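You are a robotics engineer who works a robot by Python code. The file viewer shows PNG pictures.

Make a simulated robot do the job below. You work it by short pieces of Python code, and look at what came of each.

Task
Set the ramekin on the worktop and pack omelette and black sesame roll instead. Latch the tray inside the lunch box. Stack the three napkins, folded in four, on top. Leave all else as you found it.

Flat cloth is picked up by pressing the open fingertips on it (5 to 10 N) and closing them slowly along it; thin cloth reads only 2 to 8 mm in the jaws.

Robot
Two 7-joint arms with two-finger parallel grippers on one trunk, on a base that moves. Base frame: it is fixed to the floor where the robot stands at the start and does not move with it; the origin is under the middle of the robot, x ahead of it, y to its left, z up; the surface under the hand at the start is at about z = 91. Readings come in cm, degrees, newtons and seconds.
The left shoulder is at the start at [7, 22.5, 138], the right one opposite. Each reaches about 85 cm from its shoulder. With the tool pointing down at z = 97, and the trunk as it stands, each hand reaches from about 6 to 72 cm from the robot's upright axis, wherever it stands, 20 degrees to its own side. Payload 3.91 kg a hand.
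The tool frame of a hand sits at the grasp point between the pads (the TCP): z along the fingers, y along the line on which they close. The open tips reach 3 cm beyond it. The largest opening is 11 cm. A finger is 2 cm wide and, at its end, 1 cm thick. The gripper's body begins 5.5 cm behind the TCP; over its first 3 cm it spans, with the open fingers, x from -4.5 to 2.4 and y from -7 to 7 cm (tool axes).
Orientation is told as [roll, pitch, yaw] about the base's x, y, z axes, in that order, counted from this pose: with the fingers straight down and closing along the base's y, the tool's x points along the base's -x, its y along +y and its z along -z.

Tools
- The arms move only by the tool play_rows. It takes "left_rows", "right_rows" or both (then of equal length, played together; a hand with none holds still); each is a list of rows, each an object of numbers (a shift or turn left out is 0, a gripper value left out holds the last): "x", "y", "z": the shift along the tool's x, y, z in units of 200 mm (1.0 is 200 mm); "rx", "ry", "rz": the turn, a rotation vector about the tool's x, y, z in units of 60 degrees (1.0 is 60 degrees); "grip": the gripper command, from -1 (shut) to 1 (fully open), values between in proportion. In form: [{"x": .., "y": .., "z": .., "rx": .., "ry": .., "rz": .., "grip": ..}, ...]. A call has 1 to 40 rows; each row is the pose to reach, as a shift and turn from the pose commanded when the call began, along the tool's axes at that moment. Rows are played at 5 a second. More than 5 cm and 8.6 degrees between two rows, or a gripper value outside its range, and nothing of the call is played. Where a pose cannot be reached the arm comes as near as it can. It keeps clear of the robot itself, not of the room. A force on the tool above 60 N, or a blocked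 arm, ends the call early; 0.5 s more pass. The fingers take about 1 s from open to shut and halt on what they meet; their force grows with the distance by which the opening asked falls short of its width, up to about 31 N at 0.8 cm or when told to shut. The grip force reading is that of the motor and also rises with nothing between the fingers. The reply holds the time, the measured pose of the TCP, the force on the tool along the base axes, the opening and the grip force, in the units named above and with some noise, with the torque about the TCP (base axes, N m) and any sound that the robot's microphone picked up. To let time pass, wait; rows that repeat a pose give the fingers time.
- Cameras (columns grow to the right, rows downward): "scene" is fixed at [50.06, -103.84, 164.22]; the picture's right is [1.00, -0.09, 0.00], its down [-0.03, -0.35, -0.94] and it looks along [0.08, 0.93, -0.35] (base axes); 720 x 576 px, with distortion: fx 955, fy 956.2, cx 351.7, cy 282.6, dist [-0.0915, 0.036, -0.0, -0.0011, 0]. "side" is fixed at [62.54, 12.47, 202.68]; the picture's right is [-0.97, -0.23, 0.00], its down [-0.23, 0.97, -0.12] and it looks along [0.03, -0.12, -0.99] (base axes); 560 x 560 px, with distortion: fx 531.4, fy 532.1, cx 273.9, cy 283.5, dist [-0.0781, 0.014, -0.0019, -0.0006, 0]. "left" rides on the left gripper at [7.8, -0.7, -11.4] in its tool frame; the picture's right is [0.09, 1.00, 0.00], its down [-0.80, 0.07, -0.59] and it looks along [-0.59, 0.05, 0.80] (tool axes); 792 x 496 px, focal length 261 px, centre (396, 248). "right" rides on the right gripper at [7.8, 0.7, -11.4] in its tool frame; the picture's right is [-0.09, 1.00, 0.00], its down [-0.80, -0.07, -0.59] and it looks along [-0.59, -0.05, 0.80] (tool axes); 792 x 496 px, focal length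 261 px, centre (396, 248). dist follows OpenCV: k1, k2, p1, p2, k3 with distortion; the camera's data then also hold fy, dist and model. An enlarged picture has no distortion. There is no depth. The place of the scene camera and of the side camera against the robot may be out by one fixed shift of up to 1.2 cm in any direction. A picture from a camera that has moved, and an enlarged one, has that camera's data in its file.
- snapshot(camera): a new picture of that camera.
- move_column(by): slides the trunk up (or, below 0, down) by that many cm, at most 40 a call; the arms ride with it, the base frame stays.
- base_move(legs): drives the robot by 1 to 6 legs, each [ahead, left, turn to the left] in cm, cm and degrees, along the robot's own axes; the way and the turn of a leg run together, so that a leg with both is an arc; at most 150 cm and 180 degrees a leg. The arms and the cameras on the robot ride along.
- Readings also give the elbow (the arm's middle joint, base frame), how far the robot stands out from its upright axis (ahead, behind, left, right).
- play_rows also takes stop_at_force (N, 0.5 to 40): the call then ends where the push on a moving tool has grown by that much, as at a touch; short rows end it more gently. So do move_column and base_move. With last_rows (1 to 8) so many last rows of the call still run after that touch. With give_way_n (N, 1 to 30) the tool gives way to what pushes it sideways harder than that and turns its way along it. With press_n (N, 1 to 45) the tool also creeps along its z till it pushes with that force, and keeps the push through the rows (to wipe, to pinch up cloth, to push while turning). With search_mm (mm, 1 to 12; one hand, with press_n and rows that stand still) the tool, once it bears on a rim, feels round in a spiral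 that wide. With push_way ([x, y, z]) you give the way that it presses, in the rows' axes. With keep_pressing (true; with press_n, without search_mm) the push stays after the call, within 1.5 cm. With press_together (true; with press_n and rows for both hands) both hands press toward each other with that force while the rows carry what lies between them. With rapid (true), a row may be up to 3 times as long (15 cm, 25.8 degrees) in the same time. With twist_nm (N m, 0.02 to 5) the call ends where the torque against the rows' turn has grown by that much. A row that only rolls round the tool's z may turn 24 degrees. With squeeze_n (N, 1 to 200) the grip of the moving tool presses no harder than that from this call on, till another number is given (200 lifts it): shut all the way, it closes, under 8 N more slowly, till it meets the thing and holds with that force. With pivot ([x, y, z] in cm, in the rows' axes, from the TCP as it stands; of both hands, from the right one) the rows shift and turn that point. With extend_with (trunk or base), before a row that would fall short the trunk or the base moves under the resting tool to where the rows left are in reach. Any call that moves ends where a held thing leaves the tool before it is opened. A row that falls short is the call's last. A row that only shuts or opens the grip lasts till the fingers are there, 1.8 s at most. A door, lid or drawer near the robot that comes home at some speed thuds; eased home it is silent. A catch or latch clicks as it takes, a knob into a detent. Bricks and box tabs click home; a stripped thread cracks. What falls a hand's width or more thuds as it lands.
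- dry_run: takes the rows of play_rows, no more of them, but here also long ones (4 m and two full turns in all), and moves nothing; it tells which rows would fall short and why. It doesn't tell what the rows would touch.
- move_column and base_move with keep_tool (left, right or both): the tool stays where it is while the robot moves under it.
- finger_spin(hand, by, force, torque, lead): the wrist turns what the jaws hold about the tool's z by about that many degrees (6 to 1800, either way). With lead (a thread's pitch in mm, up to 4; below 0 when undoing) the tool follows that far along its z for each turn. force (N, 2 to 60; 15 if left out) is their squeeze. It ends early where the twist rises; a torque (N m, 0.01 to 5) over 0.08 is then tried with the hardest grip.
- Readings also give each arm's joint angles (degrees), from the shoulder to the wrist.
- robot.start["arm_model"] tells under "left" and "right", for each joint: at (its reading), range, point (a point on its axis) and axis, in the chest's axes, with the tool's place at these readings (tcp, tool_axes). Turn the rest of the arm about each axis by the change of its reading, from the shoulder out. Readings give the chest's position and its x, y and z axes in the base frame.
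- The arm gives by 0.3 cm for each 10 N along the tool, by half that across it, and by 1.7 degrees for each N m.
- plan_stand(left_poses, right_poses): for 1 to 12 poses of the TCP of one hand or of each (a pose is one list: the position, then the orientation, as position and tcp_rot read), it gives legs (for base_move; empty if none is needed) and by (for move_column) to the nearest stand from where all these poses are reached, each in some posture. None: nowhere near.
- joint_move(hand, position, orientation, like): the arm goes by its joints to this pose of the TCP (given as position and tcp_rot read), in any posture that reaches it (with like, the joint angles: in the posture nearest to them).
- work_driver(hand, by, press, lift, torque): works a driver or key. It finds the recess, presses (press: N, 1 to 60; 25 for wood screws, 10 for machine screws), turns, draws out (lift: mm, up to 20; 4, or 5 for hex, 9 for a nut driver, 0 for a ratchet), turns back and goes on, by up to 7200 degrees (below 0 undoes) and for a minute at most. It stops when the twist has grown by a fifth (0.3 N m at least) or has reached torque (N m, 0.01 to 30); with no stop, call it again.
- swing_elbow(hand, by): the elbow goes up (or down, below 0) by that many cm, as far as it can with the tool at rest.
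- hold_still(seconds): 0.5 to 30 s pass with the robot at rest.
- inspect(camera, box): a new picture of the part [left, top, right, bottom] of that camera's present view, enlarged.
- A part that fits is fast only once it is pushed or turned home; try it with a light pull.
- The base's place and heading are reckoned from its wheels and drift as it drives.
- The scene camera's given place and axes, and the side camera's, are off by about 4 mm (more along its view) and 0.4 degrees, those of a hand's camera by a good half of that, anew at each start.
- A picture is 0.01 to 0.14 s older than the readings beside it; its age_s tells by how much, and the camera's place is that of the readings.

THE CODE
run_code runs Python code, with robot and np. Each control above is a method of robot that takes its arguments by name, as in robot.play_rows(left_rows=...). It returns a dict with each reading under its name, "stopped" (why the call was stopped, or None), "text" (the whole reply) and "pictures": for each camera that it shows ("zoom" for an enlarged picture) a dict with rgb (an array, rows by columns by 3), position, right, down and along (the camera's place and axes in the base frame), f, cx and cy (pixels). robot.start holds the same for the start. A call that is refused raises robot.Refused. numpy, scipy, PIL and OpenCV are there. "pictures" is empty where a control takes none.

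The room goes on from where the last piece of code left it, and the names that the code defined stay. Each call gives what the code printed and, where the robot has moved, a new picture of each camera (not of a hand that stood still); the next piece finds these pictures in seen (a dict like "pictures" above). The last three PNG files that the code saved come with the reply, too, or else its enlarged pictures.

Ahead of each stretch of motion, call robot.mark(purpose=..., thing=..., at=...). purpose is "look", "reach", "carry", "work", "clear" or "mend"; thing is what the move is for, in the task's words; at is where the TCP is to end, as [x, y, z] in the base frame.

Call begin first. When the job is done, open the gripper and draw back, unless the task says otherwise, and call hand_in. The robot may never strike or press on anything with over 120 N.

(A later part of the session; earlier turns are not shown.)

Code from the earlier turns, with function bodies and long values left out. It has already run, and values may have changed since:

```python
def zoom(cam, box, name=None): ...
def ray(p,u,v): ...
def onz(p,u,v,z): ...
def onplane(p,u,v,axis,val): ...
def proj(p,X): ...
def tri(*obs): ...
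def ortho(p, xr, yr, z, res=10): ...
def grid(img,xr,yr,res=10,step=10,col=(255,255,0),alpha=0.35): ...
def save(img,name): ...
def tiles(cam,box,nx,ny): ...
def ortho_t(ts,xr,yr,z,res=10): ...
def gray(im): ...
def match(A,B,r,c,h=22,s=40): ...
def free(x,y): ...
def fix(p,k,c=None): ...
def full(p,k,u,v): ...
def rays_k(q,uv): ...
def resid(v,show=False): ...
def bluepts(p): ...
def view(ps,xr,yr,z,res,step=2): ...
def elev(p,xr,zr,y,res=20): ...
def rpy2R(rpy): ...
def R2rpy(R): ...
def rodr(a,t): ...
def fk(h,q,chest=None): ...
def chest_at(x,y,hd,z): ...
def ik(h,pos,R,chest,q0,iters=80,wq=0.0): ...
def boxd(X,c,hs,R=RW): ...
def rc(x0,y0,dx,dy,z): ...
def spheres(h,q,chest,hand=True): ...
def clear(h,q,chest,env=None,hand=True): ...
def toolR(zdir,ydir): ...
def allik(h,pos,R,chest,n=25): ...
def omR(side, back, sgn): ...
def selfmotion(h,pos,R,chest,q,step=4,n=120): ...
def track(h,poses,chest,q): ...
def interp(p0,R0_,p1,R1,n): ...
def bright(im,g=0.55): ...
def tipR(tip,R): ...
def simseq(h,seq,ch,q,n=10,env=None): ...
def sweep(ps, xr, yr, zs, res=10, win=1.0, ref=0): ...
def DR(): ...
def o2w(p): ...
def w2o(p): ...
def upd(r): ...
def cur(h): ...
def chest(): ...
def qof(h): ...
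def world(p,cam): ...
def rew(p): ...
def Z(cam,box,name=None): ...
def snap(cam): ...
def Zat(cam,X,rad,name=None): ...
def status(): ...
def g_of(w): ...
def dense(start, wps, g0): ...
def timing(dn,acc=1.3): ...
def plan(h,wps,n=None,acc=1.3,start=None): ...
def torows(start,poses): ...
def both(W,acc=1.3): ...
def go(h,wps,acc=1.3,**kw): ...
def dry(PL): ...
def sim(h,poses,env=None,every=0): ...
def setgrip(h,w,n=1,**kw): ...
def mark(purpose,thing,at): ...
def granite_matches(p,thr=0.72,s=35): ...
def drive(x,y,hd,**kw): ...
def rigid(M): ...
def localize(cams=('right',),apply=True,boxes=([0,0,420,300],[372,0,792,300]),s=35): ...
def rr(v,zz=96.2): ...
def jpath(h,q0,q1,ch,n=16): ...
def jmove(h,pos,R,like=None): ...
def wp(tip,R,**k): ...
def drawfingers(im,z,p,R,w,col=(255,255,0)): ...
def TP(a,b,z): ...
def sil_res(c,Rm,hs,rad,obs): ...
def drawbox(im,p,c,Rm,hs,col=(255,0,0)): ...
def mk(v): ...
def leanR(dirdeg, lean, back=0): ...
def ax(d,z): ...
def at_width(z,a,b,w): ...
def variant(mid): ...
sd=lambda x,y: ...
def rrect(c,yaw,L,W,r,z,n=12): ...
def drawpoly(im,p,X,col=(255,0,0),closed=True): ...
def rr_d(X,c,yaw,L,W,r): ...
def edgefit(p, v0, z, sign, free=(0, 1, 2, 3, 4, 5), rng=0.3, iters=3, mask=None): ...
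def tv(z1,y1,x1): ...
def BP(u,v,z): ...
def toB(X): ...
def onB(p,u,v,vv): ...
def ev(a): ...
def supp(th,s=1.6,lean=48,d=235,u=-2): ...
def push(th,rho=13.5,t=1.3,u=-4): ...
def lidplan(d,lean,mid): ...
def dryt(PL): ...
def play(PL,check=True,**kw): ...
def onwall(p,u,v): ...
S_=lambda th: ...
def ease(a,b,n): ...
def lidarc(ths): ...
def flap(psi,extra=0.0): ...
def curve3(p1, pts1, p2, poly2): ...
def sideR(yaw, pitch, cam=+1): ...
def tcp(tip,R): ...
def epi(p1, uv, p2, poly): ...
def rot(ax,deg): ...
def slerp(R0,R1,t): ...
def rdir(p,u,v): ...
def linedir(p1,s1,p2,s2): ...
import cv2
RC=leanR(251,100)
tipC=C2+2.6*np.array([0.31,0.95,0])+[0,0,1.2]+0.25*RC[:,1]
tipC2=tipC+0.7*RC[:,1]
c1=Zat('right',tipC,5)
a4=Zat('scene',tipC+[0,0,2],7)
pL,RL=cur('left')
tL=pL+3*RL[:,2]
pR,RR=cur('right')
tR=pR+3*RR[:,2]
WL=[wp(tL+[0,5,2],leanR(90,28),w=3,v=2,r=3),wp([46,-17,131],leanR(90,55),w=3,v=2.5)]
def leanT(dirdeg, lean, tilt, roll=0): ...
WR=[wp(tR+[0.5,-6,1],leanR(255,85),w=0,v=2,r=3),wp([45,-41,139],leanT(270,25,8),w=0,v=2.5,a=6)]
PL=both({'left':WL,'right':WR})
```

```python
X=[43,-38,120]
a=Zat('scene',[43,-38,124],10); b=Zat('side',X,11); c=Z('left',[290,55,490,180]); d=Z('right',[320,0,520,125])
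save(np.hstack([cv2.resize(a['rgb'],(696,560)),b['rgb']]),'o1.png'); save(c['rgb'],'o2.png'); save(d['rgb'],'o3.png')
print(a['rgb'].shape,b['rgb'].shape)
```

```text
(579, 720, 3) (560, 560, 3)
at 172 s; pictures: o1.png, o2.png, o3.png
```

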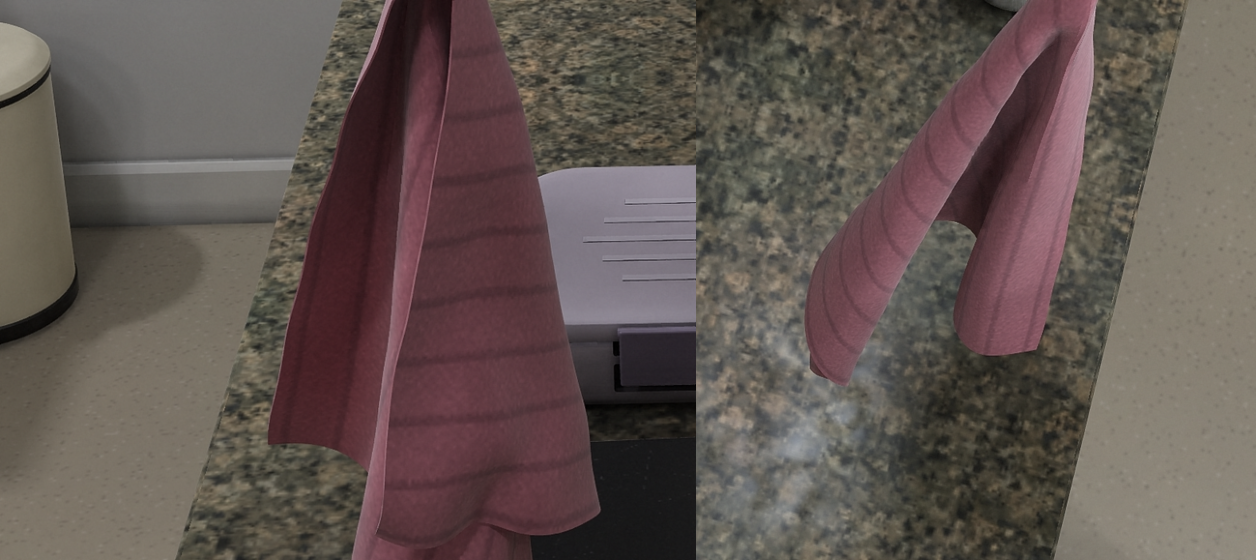

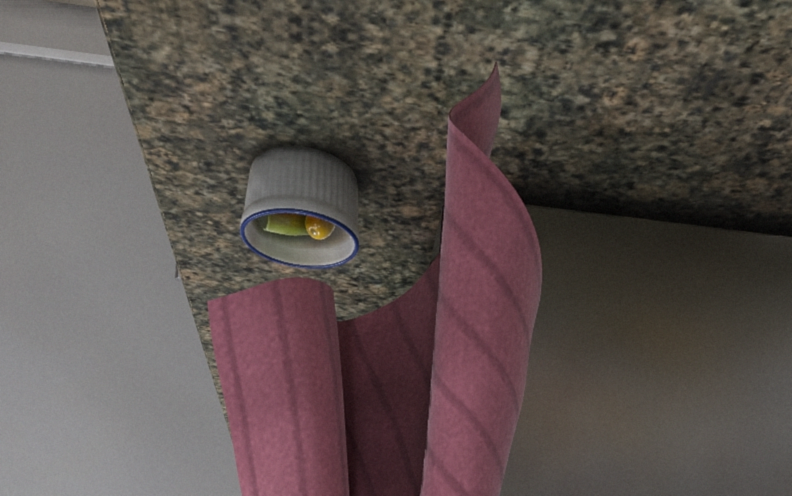

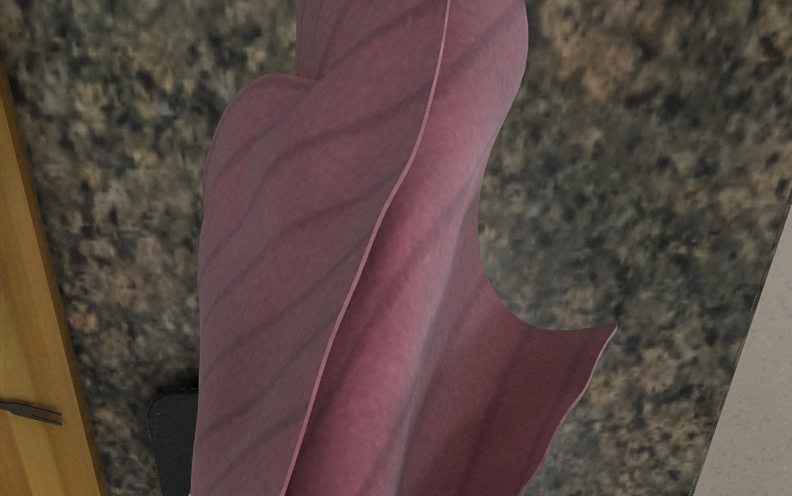

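```python
K1,e=tri((a,278.3,458),(b,341,350),(c,209,299),(d,617,323)); print(K1,e)
for uv in [(240,291),(275,280),(305,277),(328,285)]:
    print('bottom',epi(c,uv,d,[(617,323),(585,329),(555,330),(525,323),(500,300),(483,265),(478,220)])[:2], epi(c,uv,b,[(341,350),(315,354),(290,355),(270,347),(260,330)])[:2])
for uv in [(215,360),(225,420),(240,490)]:
    print('up',epi(c,uv,a,[(278,458),(287,400),(295,340),(310,280),(328,220),(345,150),(365,90)])[:2])
print('bottom corner',tri((c,497,62),(b,152,386)))
pR,RR=cur('right'); tR=pR+3*RR[:,2]; print(tR,np.linalg.norm(K1-pR))
```

```text
[ 38.72 -36.44 118.26] [0.2  0.16 0.12 0.24]
bottom (array([ 39.86, -36.38, 117.92]), np.float64(0.01)) (array([ 39.96, -35.83, 118.15]), np.float64(0.0))
bottom (array([ 41.02, -36.29, 117.48]), np.float64(0.01)) (array([ 41.1 , -35.81, 117.69]), np.float64(0.0))
bottom (array([ 41.99, -36.84, 117.05]), np.float64(0.0)) (array([ 42.03, -36.37, 117.25]), np.float64(0.0))
bottom (array([ 42.69, -38.51, 116.53]), np.float64(0.0)) (array([ 42.68, -37.  , 117.21]), np.float64(0.11))
up (array([ 39.09, -36.96, 120.11]), np.float64(0.0))
up (array([ 39.48, -37.53, 121.96]), np.float64(0.0))
up (array([ 39.91, -39.35, 123.94]), np.float64(0.0))
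bottom corner (array([ 47.08, -36.12, 110.05]), array([1.03, 1.03]))
[ 44.94 -40.97 139.04] 24.87305325105046
at 172 s; pictures: none, as the robot has not moved
```

```python
Q=rot([0,0,1],-80)
RRp=Q@RR; tRp=np.array([46,-43,139.])
K1p=tRp+Q@(K1-tR); print(K1p)
RLp=leanR(100,82)
WR=[wp(tRp,RRp,w=0,v=2,a=5)]
WL=[wp(K1p+[0,0,1.5]-9*RLp[:,2],RLp,w=4,v=2.5)]
PL=both({'left':WL,'right':WR})
sim('left',PL['left']); sim('right',PL['right'])
mark('reach','pink napkin',tcp(K1p,RLp))
r=play(PL); status()
a=Zat('scene',K1p+[0,0,4],9); b=Zat('side',K1p,9); c=Zat('left',K1p+[0,0,1],8)
save(a['rgb'],'o1.png'); save(b['rgb'],'o2.png'); save(c['rgb'],'o3.png')
```

```text
[ 49.38 -36.09 118.22]
sim left 18 rows; end q [ 101.   77. -125.  108.    7.   47.   74.] maxerr 0.01 clear (18.4, 'shelf', 'body', 15)
sim right 18 rows; end q [ 145.   12. -102.   94.  -84.   27.  155.] maxerr 0.01 clear (27.8, 'upper', 'cam', 0)
left pos [ 47.28 -24.34 121.44] rpy [  0.3 -81.8 -80.5] w 3.93 ff 0.0 F [-0.1, 1.6, 3.5] q [99, 77, -123, 107, 6, 47, 73] elb [ 15.  11. 138.]
right pos [ 44.71 -42.85 141.68] rpy [ -9.2 -24.9  13.6] w 0.17 ff 30.4 F [0.5, -0.2, -2.3] q [152, 10, -111, 96, -74, 33, 159] elb [ 17. -67. 164.]
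base [-3.27, -39.93, -3.1] chest z 138.05 t 176.3 stopped None
at 177 s; pictures: scene, right, left, side, o1.png, o2.png, o3.png
```

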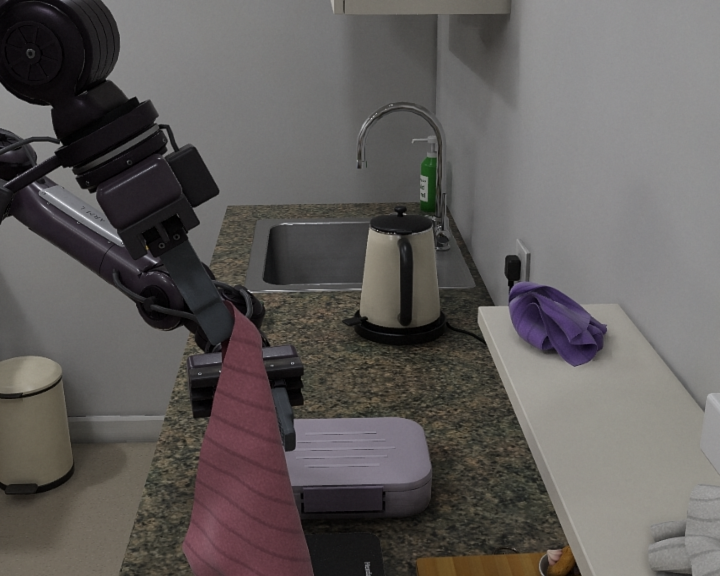

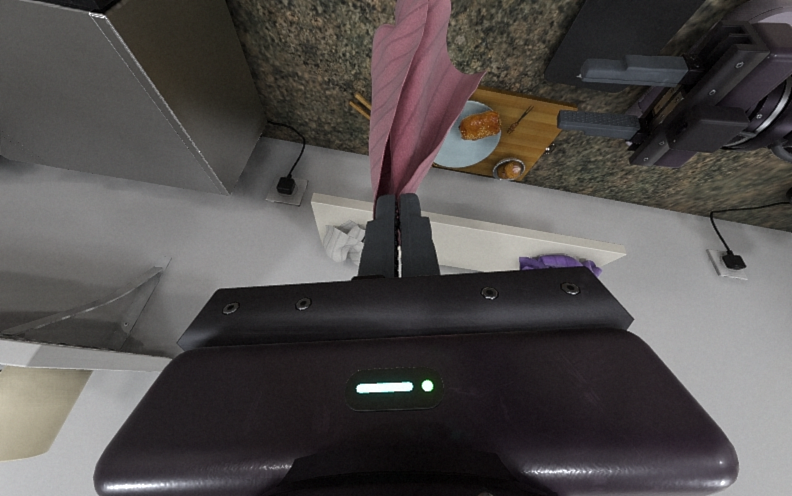

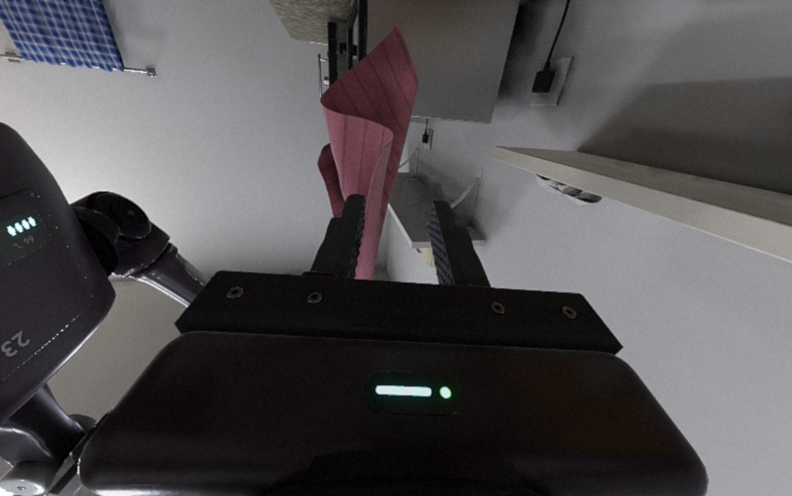

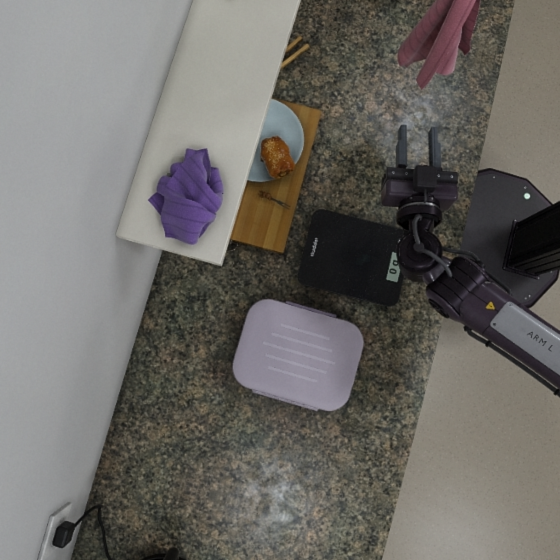

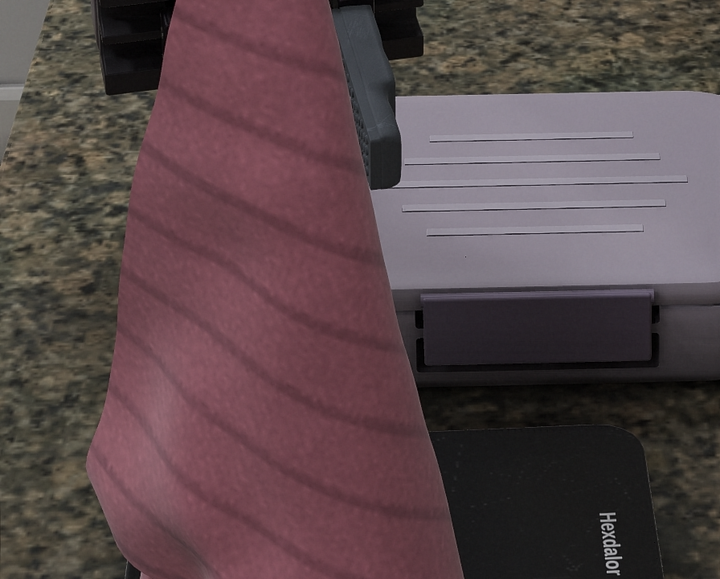

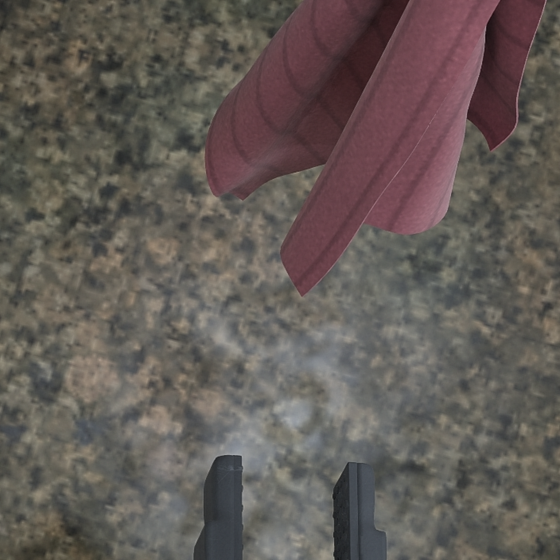

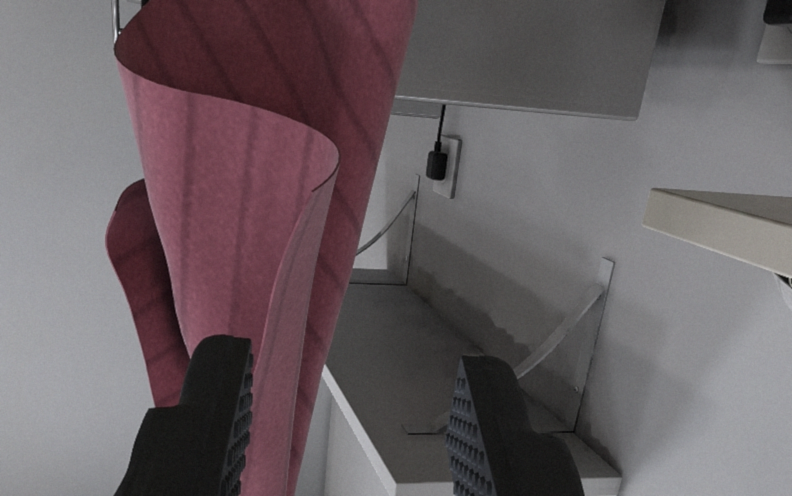

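```python
d=snap('right')
K1,e=tri((b,303,296),(c,312,191),(d,487,69)); print(K1,e)
print(tri((b,303,296),(c,312,191)))
for uv in [(293,281),(285,266),(280,250)]:
    print('bottom',epi(b,uv,c,[(312,191),(325,181),(335,168),(338,155),(330,138),(310,124),(270,111)])[:2])
for uv in [(325,272),(350,240),(380,195)]:
    print('up',epi(b,uv,c,[(312,191),(300,222),(285,255),(272,295),(262,340),(255,380)])[:2])
```

```text
[ 48.02 -35.71 118.27] [0.15 0.08 0.21]
(array([ 48.12, -35.76, 118.33]), array([0.04, 0.04]))
bottom (array([ 48.64, -36.47, 118.01]), np.float64(0.0))
bottom (array([ 49.01, -37.28, 117.59]), np.float64(0.0))
bottom (array([ 49.24, -37.96, 117.55]), np.float64(0.1))
up (array([ 47.72, -36.23, 119.59]), np.float64(0.0))
up (array([ 47.31, -36.83, 121.18]), np.float64(0.0))
up (array([ 46.97, -37.51, 123.46]), np.float64(0.0))
at 177 s; pictures: none, as the robot has not moved
```

```python
def un(v): v=np.array(v,float); return v/np.linalg.norm(v)
def frameZY(z,y):
    y=un(y); z=un(np.array(z,float)-y*(y@np.array(z,float))); return np.stack([np.cross(y,z),y,z],1)
K1=np.array([48.08,-35.74,118.3])
RLg=frameZY([0.33,-0.93,0.08],[0.89,0.34,0.27]); print(RLg.round(2))
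tipK=K1+2.4*RLg[:,2]-0.6*RLg[:,0]
PL={'left':plan('left',[wp(tipK-6*RLg[:,2],RLg,w=2.4,v=2,r=2),wp(tipK,RLg,w=2.4,v=1.2)])}
sim('left',PL['left'])
r=play(PL); status()
b=Zat('side',K1,6); c=Zat('left',K1,5); d=Zat('right',K1,8)
save(d['rgb'],'o1.png'); save(b['rgb'],'o2.png'); save(c['rgb'],'o3.png')
```

```text
[[ 0.28  0.9   0.33]
 [ 0.02  0.34 -0.94]
 [-0.96  0.27  0.08]]
sim left 9 rows; end q [  82.   61. -122.  109.   35.   24.   59.] maxerr 0.01 clear (14.0, 'scale', 'cam', 4)
left pos [ 47.76 -35.28 118.8 ] rpy [ 108.5  -73.4 -178.1] w 2.53 ff 0.1 F [-0.2, 2.9, 0.9] q [80, 60, -121, 108, 35, 24, 58] elb [ 22.   6. 134.]
right pos [ 44.74 -42.88 141.65] rpy [ -9.1 -24.9  13.6] w 0.17 ff 30.9 F [1.0, -0.9, -1.8] q [152, 10, -111, 96, -74, 33, 159] elb [ 17. -67. 164.]
base [-3.27, -39.93, -3.1] chest z 138.14 t 179.6 stopped None
at 180 s; pictures: scene, left, side, o1.png, o2.png, o3.png
```

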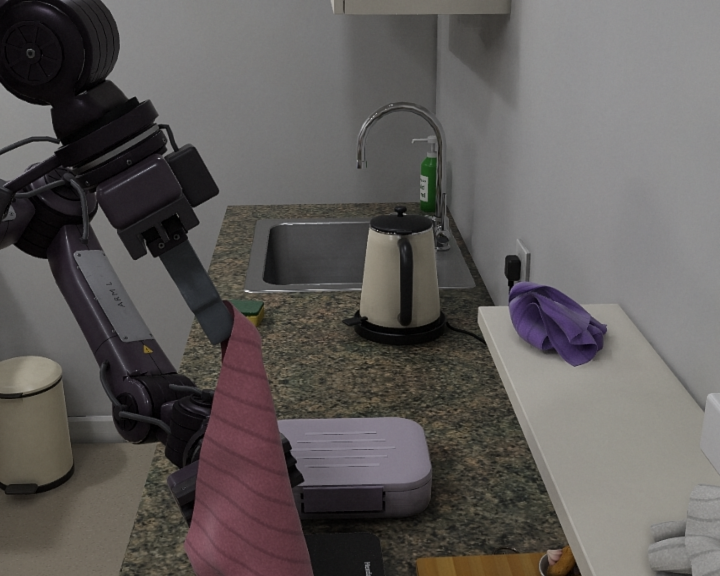

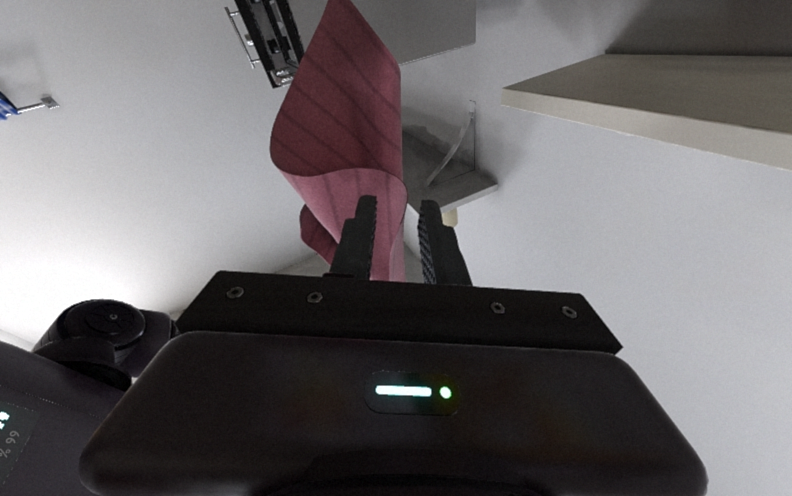

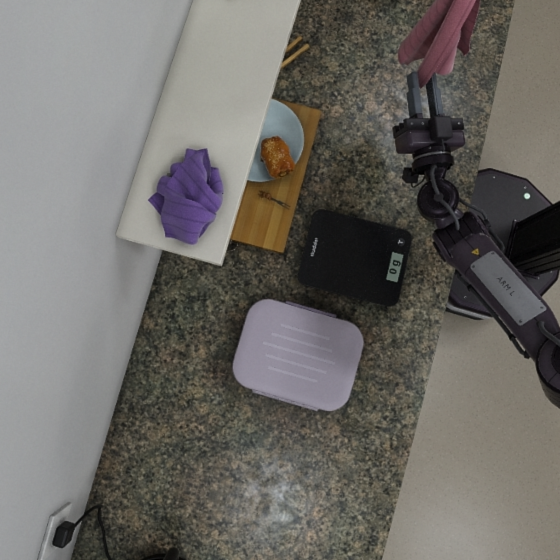

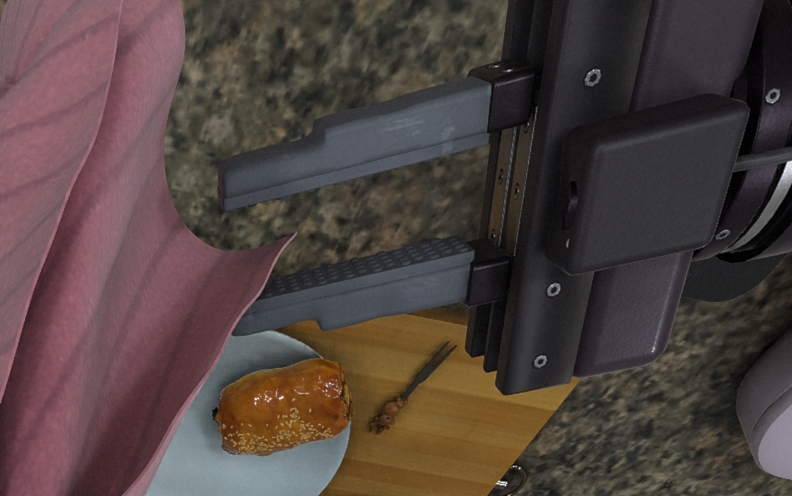

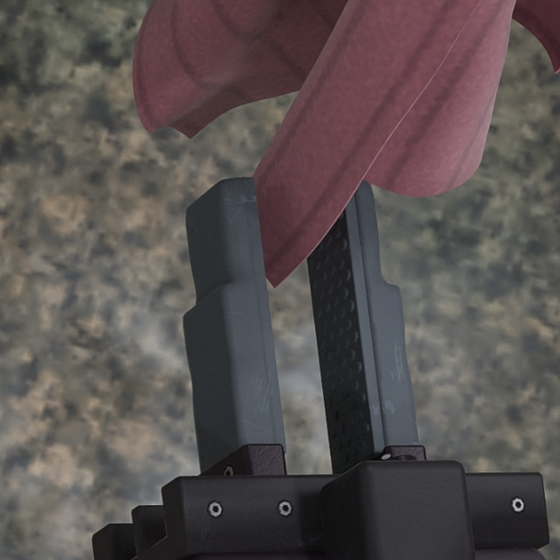

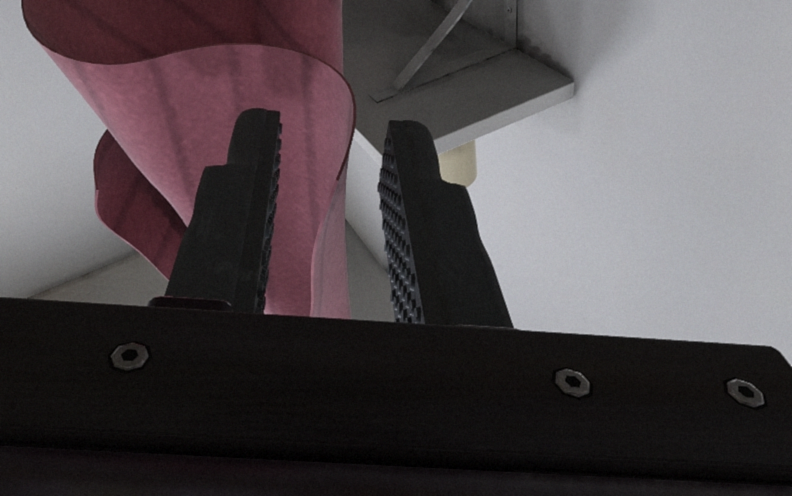

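```python
pL,RL=cur('left')
X,e=tri((c,338,180),(b,273,288),(d,296,233)); cornL=RL.T@(X-pL); print(cornL,e)
r=setgrip('left',0,n=1)
def hull(R,w):
    pts=[]
    for sx in (-1,1):
        for sy in (-1,1):
            pts+= [('tip',[sx,sy*(w/2+1),3]),('fing',[sx,sy*(w/2+1.5),0])]
    for x in (-4.5,2.4):
        for sy in (-1,1): pts+=[('body',[x,sy*7,-5.5]),('body',[x,sy*7,-8.5])]
    for x in (7,10.4):
        for y in (-2.4,2.4):
            for z in (-11,-14.4): pts.append(('cam',[x,y,z]))
    out={}
    for n,q in pts:
        v=R@(np.array(q)-[0,0,3])
        if n not in out or v[2]<out[n][2]: out[n]=v.round(1)
    return out
def frameZX(z,x):
    z=un(z); x=un(np.array(x,float)-z*(z@np.array(x,float))); return np.stack([x,np.cross(z,x),z],1)
RLf=leanT(90,22,42); RRf=frameZX([0.12,0.66,-0.74],[-1,-0.1,-0.1])
print(hull(RLf,1.2)); print(hull(RRf,1.2)); print(RRf.round(2))
RLs=leanT(90,25,12)
WL=[wp([43,-31,121],RLs,w=0,v=2,a=6)]; WR=[wp([43,-50.5,121],RRf,w=0,v=2,a=6)]
PL=both({'left':WL,'right':WR})
sim('left',PL['left'],every=4); sim('right',PL['right'],every=4); print(dryt(PL))
print([round(float(np.linalg.norm((l[0]+2.5*l[1][:,2])-(q[0]+2.5*q[1][:,2]))),1) for l,q in zip(PL['left'],PL['right'])])
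status()
```

```text
[0.66 0.03 0.46] [0.08 0.07 0.12]
{'tip': array([-0.9,  0.9, -1.3]), 'fing': array([-3.2,  2.1,  0.4]), 'body': array([-9.9,  5.4,  0.5]), 'cam': array([-7.9, 14.9,  5.1])}
{'tip': array([-0.8, -1.2, -1.2]), 'fing': array([-1.1, -3.6,  0.7]), 'body': array([ -2.4, -10.9,   1.3]), 'cam': array([-11.6, -11.3,   6.9])}
[[-0.98 -0.14  0.12]
 [-0.03  0.75  0.66]
 [-0.18  0.65 -0.74]]
0 [ 47.5 -35.  119. ] [  84.   63. -122.  111.   30.   23.   58.] 0.0 (15.7, 'scale', 'cam')
4 [ 45.7 -33.1 120.7] [ 105.   71. -124.  122.   -4.   16.   58.] 0.0 (21.3, 'shelf', 'body')
8 [ 44.  -31.3 122.3] [ 121.   68. -120.  126.  -35.   14.   67.] 0.0 (23.3, 'shelf', 'body')
12 [ 42.4 -29.7 123.7] [ 130.   56. -118.  124.  -54.   18.   74.] 0.0 (24.9, 'shelf', 'body')
sim left 13 rows; end q [ 130.   56. -118.  124.  -54.   18.   74.] maxerr 0.0 clear (15.7, 'scale', 'cam', 0)
0 [ 44.6 -43.3 140.9] [ 151.   12. -111.   98.  -73.   33.  160.] 0.0 (32.6, 'upper', 'body')
4 [ 43.9 -46.5 134.7] [ 141.   31. -110.  111.  -62.   27.  164.] 0.0 (29.4, 'upper', 'body')
8 [ 43.2 -49.8 128.4] [ 131.   49. -113.  118.  -51.   25.  160.] 0.0 (20.8, 'micro', 'body')
12 [ 42.6 -52.5 123.2] [ 121.   61. -118.  118.  -41.   28.  152.] 0.0 (14.7, 'micro', 'body')
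sim right 13 rows; end q [ 121.   61. -118.  118.  -41.   28.  152.] maxerr 0.02 clear (14.7, 'micro', 'body', 12)
every row is in reach
[20.6, 19.3, 18.2, 17.3, 16.6, 16.1, 16.0, 16.2, 16.6, 17.4, 18.4, 19.5, 20.0]
left pos [ 47.76 -35.21 118.84] rpy [ 106.9  -73.4 -176.5] w 0.18 ff 31.3 F [-0.3, 2.9, 1.1] q [81, 61, -121, 109, 35, 24, 58] elb [ 22.   7. 134.]
right pos [ 44.73 -42.87 141.67] rpy [ -9.1 -24.9  13.6] w 0.17 ff 30.8 F [1.6, -1.5, -2.9] q [152, 10, -111, 96, -74, 33, 159] elb [ 17. -67. 164.]
base [-3.27, -39.93, -3.1] chest z 138.14 t 180.7 stopped None
at 181 s; pictures: scene, left, side
```

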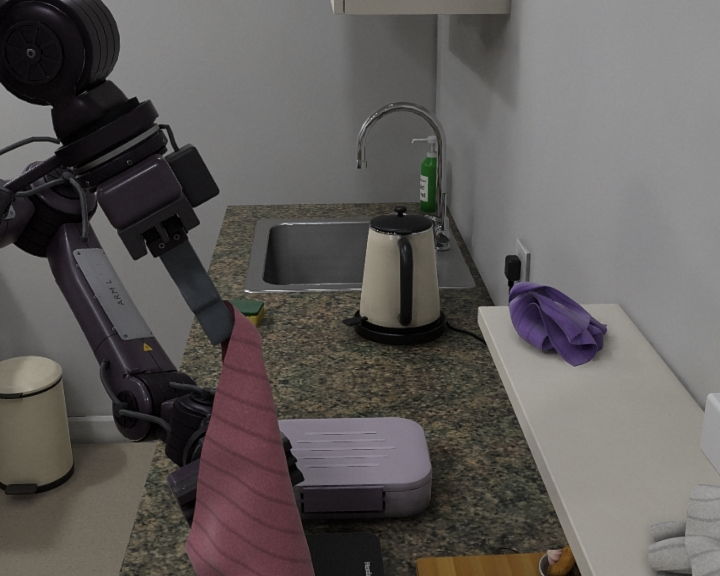

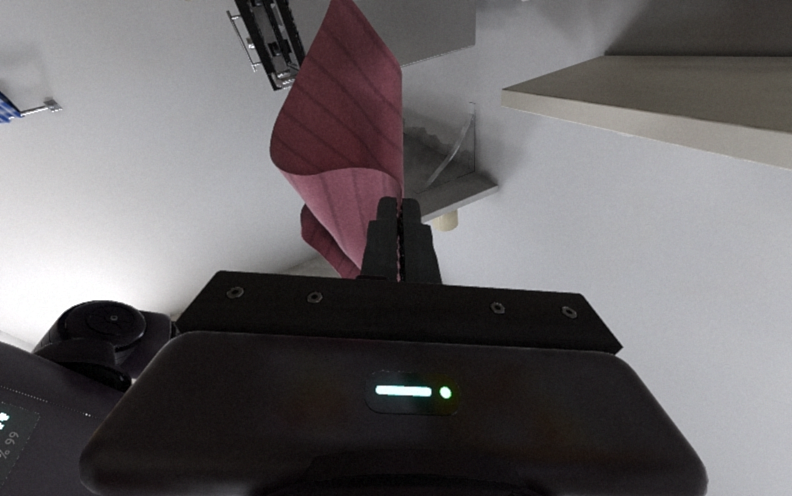

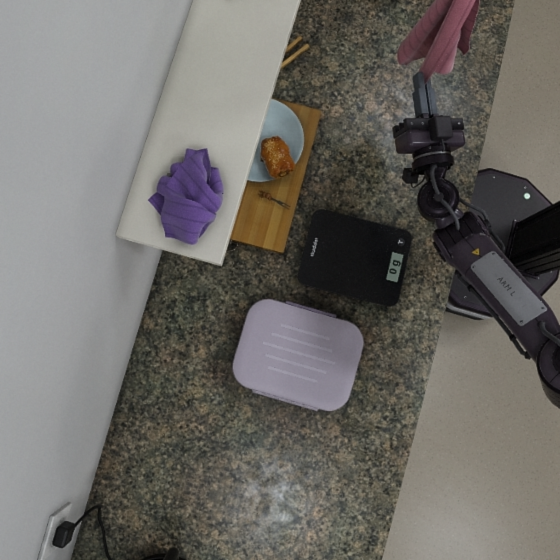

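```python
mark('work','pink napkin',[43,-31,121])
r=play(PL); status()
```

```text
left pos [ 42.44 -29.8  123.63] rpy [ 13.5 -24.7 -95.7] w 0.18 ff 31.1 F [1.3, 1.5, 2.4] q [127, 58, -114, 124, -56, 17, 73] elb [ 21.   6. 148.]
right pos [ 42.62 -52.69 123.19] rpy [ 41.1 -10.7   1.6] w 0.17 ff 31.1 F [2.0, 0.4, 1.1] q [122, 61, -119, 118, -40, 28, 152] elb [ 16. -89. 146.]
base [-3.27, -39.93, -3.1] chest z 138.0 t 183.9 stopped None
at 184 s; pictures: scene, right, left, side
```

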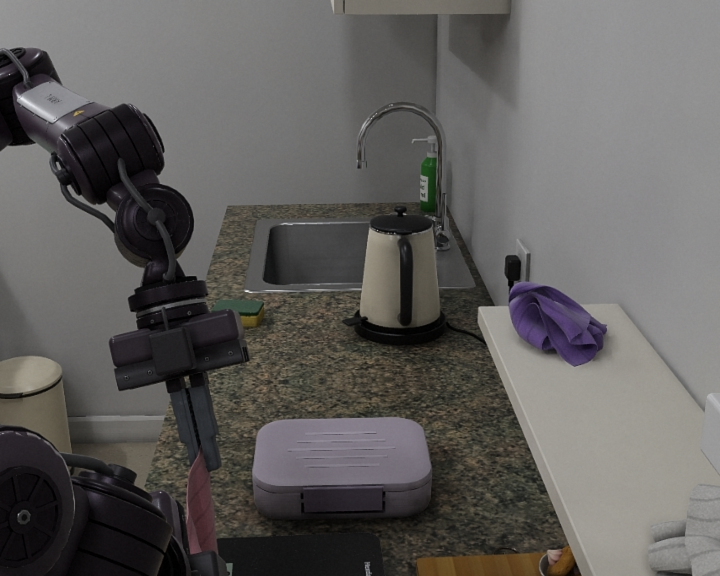

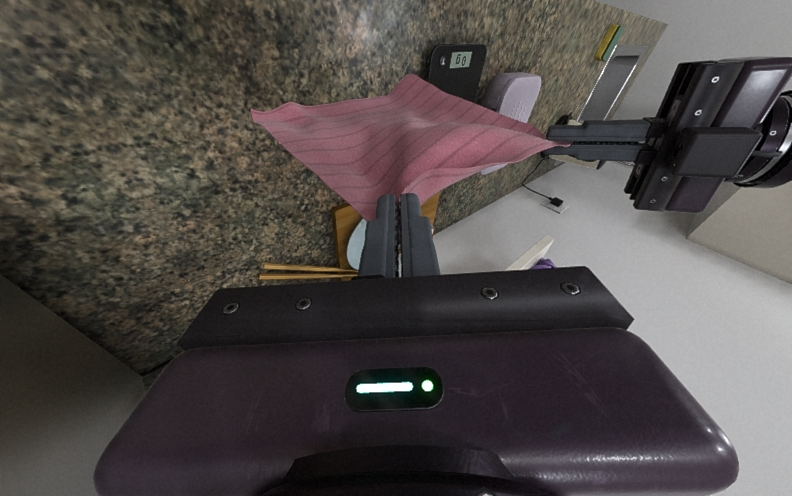

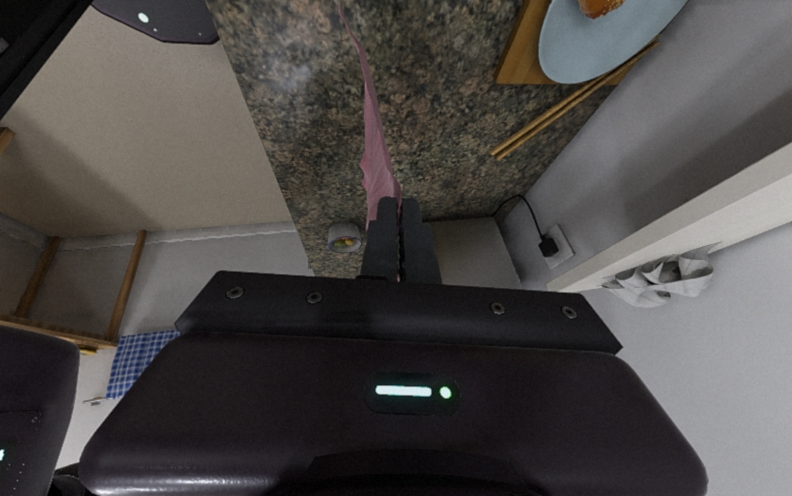

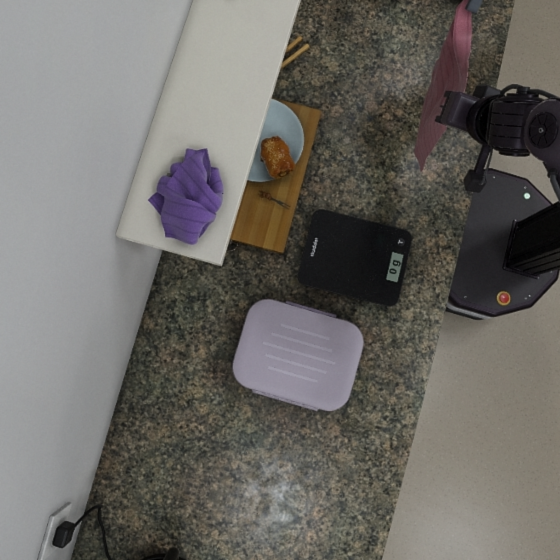

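```python
b=Zat('side',[44,-40,110],16); d=Z('right',[230,40,590,266]); c=Z('left',[250,0,570,200])
save(b['rgb'],'o1.png'); save(d['rgb'],'o2.png'); save(c['rgb'],'o3.png')
```

```text
at 185 s; pictures: o1.png, o2.png, o3.png
```

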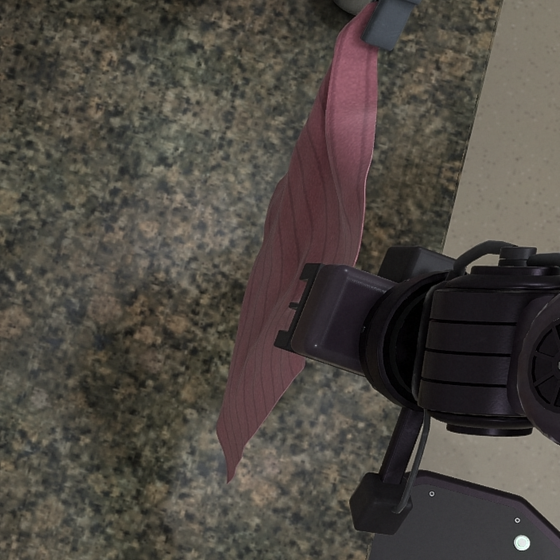

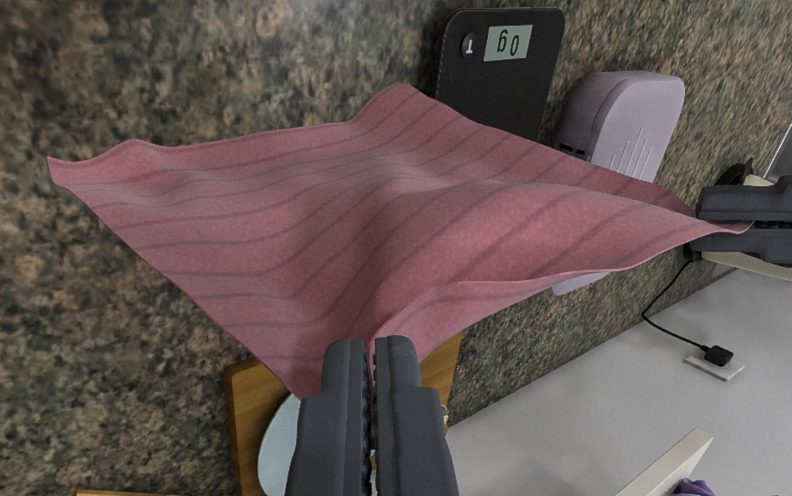

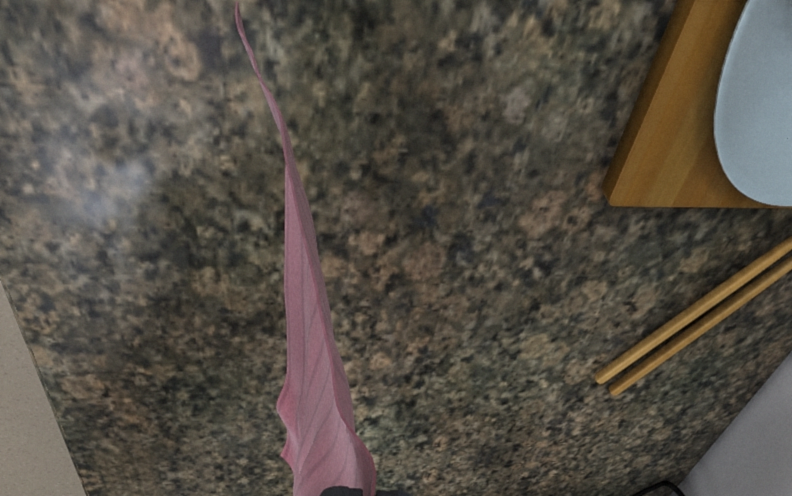

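```python
BL=tri((b,229,483),(d,403,83),(c,238,2)); print('BL',BL)
BR=tri((d,47,156),(c,281,456)); print('BR',BR, np.linalg.norm(BL[0]-BR[0]))
for uv in [(420,303),(460,283),(540,278),(620,268)]:
    print(epi(d,uv,b,[(378,50),(376,100),(373,160),(366,200),(364,235),(356,268)])[:2])
pL,RL=cur('left'); pR,RR=cur('right')
cornR=np.array([1.15,0,0.55])
print('held corners',pL+RL@cornL,pR+RR@cornR, np.linalg.norm(pL+RL@cornL-pR-RR@cornR))
print(np.linalg.norm(BL[0]-(pL+RL@cornL)),np.linalg.norm(BR[0]-(pR+RR@cornR)))
```

```text
BL (array([ 41.88, -28.44,  99.08]), array([0.05, 0.1 , 0.14]))
BR (array([ 42.68, -51.84,  99.96]), array([0.1, 0.1])) 23.430202730663687
(array([ 42.03, -48.14, 120.27]), np.float64(0.01))
(array([ 41.82, -46.47, 120.34]), np.float64(0.01))
(array([ 41.89, -43.98, 121.57]), np.float64(0.01))
(array([ 41.92, -40.92, 122.68]), np.float64(0.01))
held corners [ 42.62 -29.4  122.95] [ 41.55 -52.36 122.57] 22.98165546636076
23.903711422616198 22.64319638904294
at 185 s; pictures: none, as the robot has not moved
```

```python
def wpc(corner,R,corn,**k): return wp(np.array(corner,float)+R@(np.array([0,0,3.])-corn),R,**k)
yL,yR=-29.0,-52.5
path=[(42.3,116.3,2.2,1.5),(46,112.3,1.6,2),(51.5,107.8,1.6,2),(56.5,104.3,1.6,0)]
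phis=[12,15,20,25]
WL=[wpc([x,yL,z],leanT(90,24,ph),cornL,w=0,v=v,r=r_) for (x,z,v,r_),ph in zip(path,phis)]
WR=[wpc([x-0.3,yR,z-0.5],RRf,cornR,w=0,v=v,r=r_) for (x,z,v,r_) in path]
PL=both({'left':WL,'right':WR},acc=0.7)
sim('left',PL['left']); sim('right',PL['right'])
print([round(float(np.linalg.norm((l[0]+l[1]@cornL)-(q[0]+q[1]@cornR))),1) for l,q in zip(PL['left'],PL['right'])])
print([(round(float((l[0]+l[1]@cornL-q[0]-q[1]@cornR)[0]),1),round(float((l[0]+l[1]@cornL-q[0]-q[1]@cornR)[2]),1)) for l,q in zip(PL['left'],PL['right'])])
```

```text
sim left 17 rows; end q [ 100.   43. -125.   96.  -27.   -1.   50.] maxerr 0.02 clear (12.4, 'shelf', 'body', 16)
sim right 17 rows; end q [  93.   33. -124.   73.  -21.   35.  140.] maxerr 0.01 clear (5.5, 'micro', 'j5', 16)
[23.0, 23.1, 23.3, 23.5, 23.5, 23.5, 23.5, 23.5, 23.5, 23.5, 23.5, 23.5, 23.5, 23.5, 23.5, 23.5, 23.5]
[(1.0, 0.4), (0.8, 0.4), (0.6, 0.4), (0.4, 0.4), (0.3, 0.5), (0.3, 0.5), (0.3, 0.5), (0.3, 0.5), (0.3, 0.5), (0.3, 0.5), (0.3, 0.5), (0.3, 0.5), (0.3, 0.5), (0.3, 0.5), (0.3, 0.5), (0.3, 0.5), (0.3, 0.5)]
at 185 s; pictures: none, as the robot has not moved
```

```python
mark('work','pink napkin',PL['left'][-1][0])
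r=play(PL); status()
b=Zat('side',[50,-41,93],17); save(b['rgb'],'o1.png')
```

```text
left pos [ 56.17 -29.39 104.95] rpy [  26.7  -21.3 -100.8] w 0.18 ff 30.7 F [-0.3, 2.9, 2.4] q [98, 44, -123, 96, -28, -2, 49] elb [ 29.   0. 140.]
right pos [ 57.39 -52.61 104.48] rpy [ 41.  -10.7   1.6] w 0.17 ff 30.6 F [-0.9, 1.4, 0.5] q [91, 34, -120, 73, -24, 34, 137] elb [ 28. -79. 138.]
base [-3.27, -39.93, -3.1] chest z 138.24 t 189.8 stopped None
at 190 s; pictures: scene, right, left, side, o1.png
```

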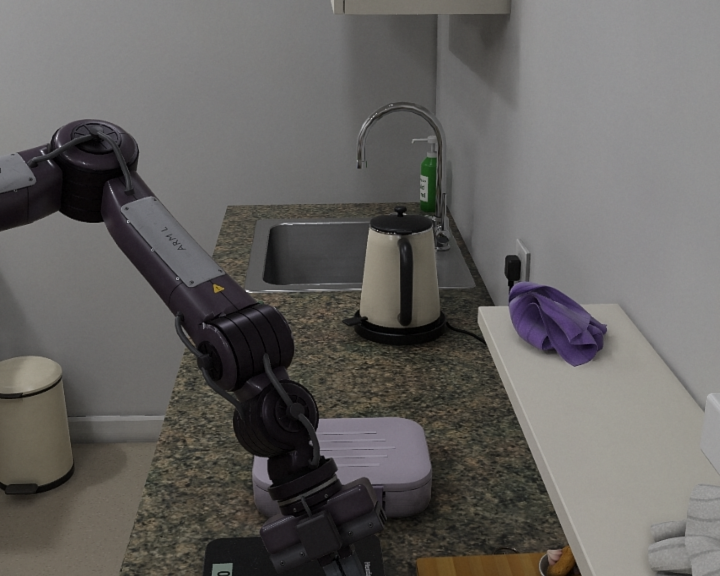

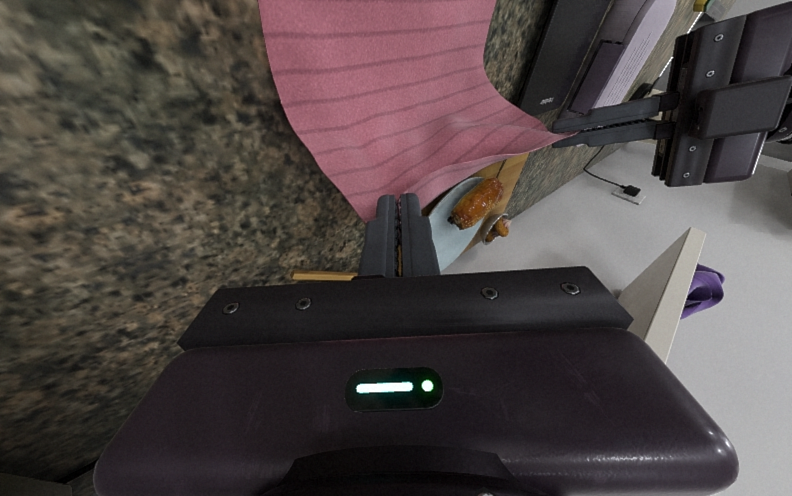

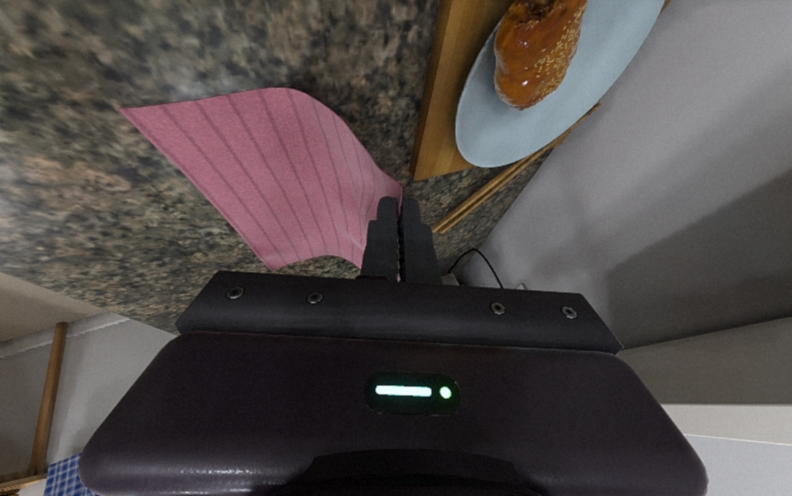

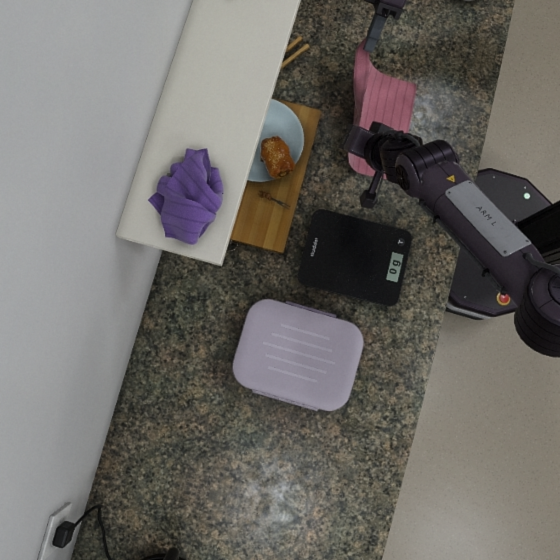

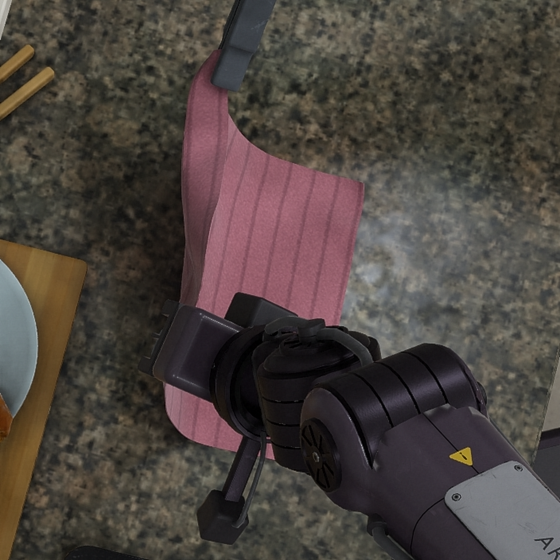

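```python
c=snap('left')
FL=onz(c,120,109,91.15); FR1=onz(c,273,271,91.15); FR2=onz(b,364,183,91.15)
print(FL,FR1,FR2,np.linalg.norm(FL-FR1)); print(onz(c,285,88,91.15),onz(c,200,99,91.15))
print(tri((c,273,271),(b,364,183)))
for nm,R,corn in (('L',RLf,cornL),('R',RRf,cornR)):
    print(nm,'tip-corner',R@(np.array([0,0,3.])-corn))
```

```text
[ 43.66 -28.32  91.15] [ 44.71 -52.48  91.15] [ 44.61 -51.78  91.15] 24.191075253561703
[ 53.32 -28.5   91.15] [ 47.97 -28.41  91.15]
(array([ 44.82, -51.47,  91.73]), array([0.12, 0.12]))
L tip-corner [ 1.39 -1.56 -1.58]
R tip-corner [ 1.42  1.65 -1.61]
at 190 s; pictures: none, as the robot has not moved
```

```python
tLf=np.array([45.3,-29.8,92.7]); tRf=np.array([46.1,-50.0,92.7])
WL=[wp([53,-30.3,100.6],leanT(90,24,32),w=0,v=1.6,r=3),wp([48.3,-30,96.8],leanT(90,22,40),w=0,v=1.4,r=3),wp(tLf,RLf,w=0,v=1.0)]
WR=[wp([53.6,-50.4,100.5],RRf,w=0,v=1.6,r=3),wp([49.1,-50.2,96.8],RRf,w=0,v=1.4,r=3),wp(tRf,RRf,w=0,v=1.0)]
PL=both({'left':WL,'right':WR},acc=0.7)
sim('left',PL['left']); sim('right',PL['right'])
print([round(float(np.linalg.norm((l[0]+3*l[1][:,2])-(q[0]+3*q[1][:,2]))),1) for l,q in zip(PL['left'],PL['right'])])
mark('work','pink napkin',tcp(tLf,RLf))
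r=play(PL); status()
b=Zat('side',[50,-41,93],17); save(b['rgb'],'o1.png')
```

```text
sim left 14 rows; end q [  80.   50. -138.  113.   15.  -35.   20.] maxerr 0.01 clear (2.8, 'top', 'body', 13)
sim right 14 rows; end q [  82.   43. -124.   90.  -15.   18.  132.] maxerr 0.02 clear (3.5, 'top', 'body', 13)
[20.0, 20.1, 20.1, 20.1, 20.1, 20.1, 20.2, 20.2, 20.2, 20.2, 20.2, 20.2, 20.2, 20.2]
left pos [ 43.42 -28.77  94.73] rpy [  44.2  -16.4 -104.9] w 0.18 ff 30.9 F [1.6, 1.0, 1.0] q [68, 56, -122, 113, 10, -34, 12] elb [ 23.   5. 130.]
right pos [ 45.65 -51.91  94.94] rpy [ 41.5 -10.2   1.5] w 0.17 ff 31.0 F [1.2, 1.0, 0.9] q [82, 43, -124, 90, -15, 18, 132] elb [ 25. -83. 134.]
base [-3.27, -39.93, -3.1] chest z 138.05 t 193.1 stopped None
at 193 s; pictures: scene, right, left, side, o1.png
```

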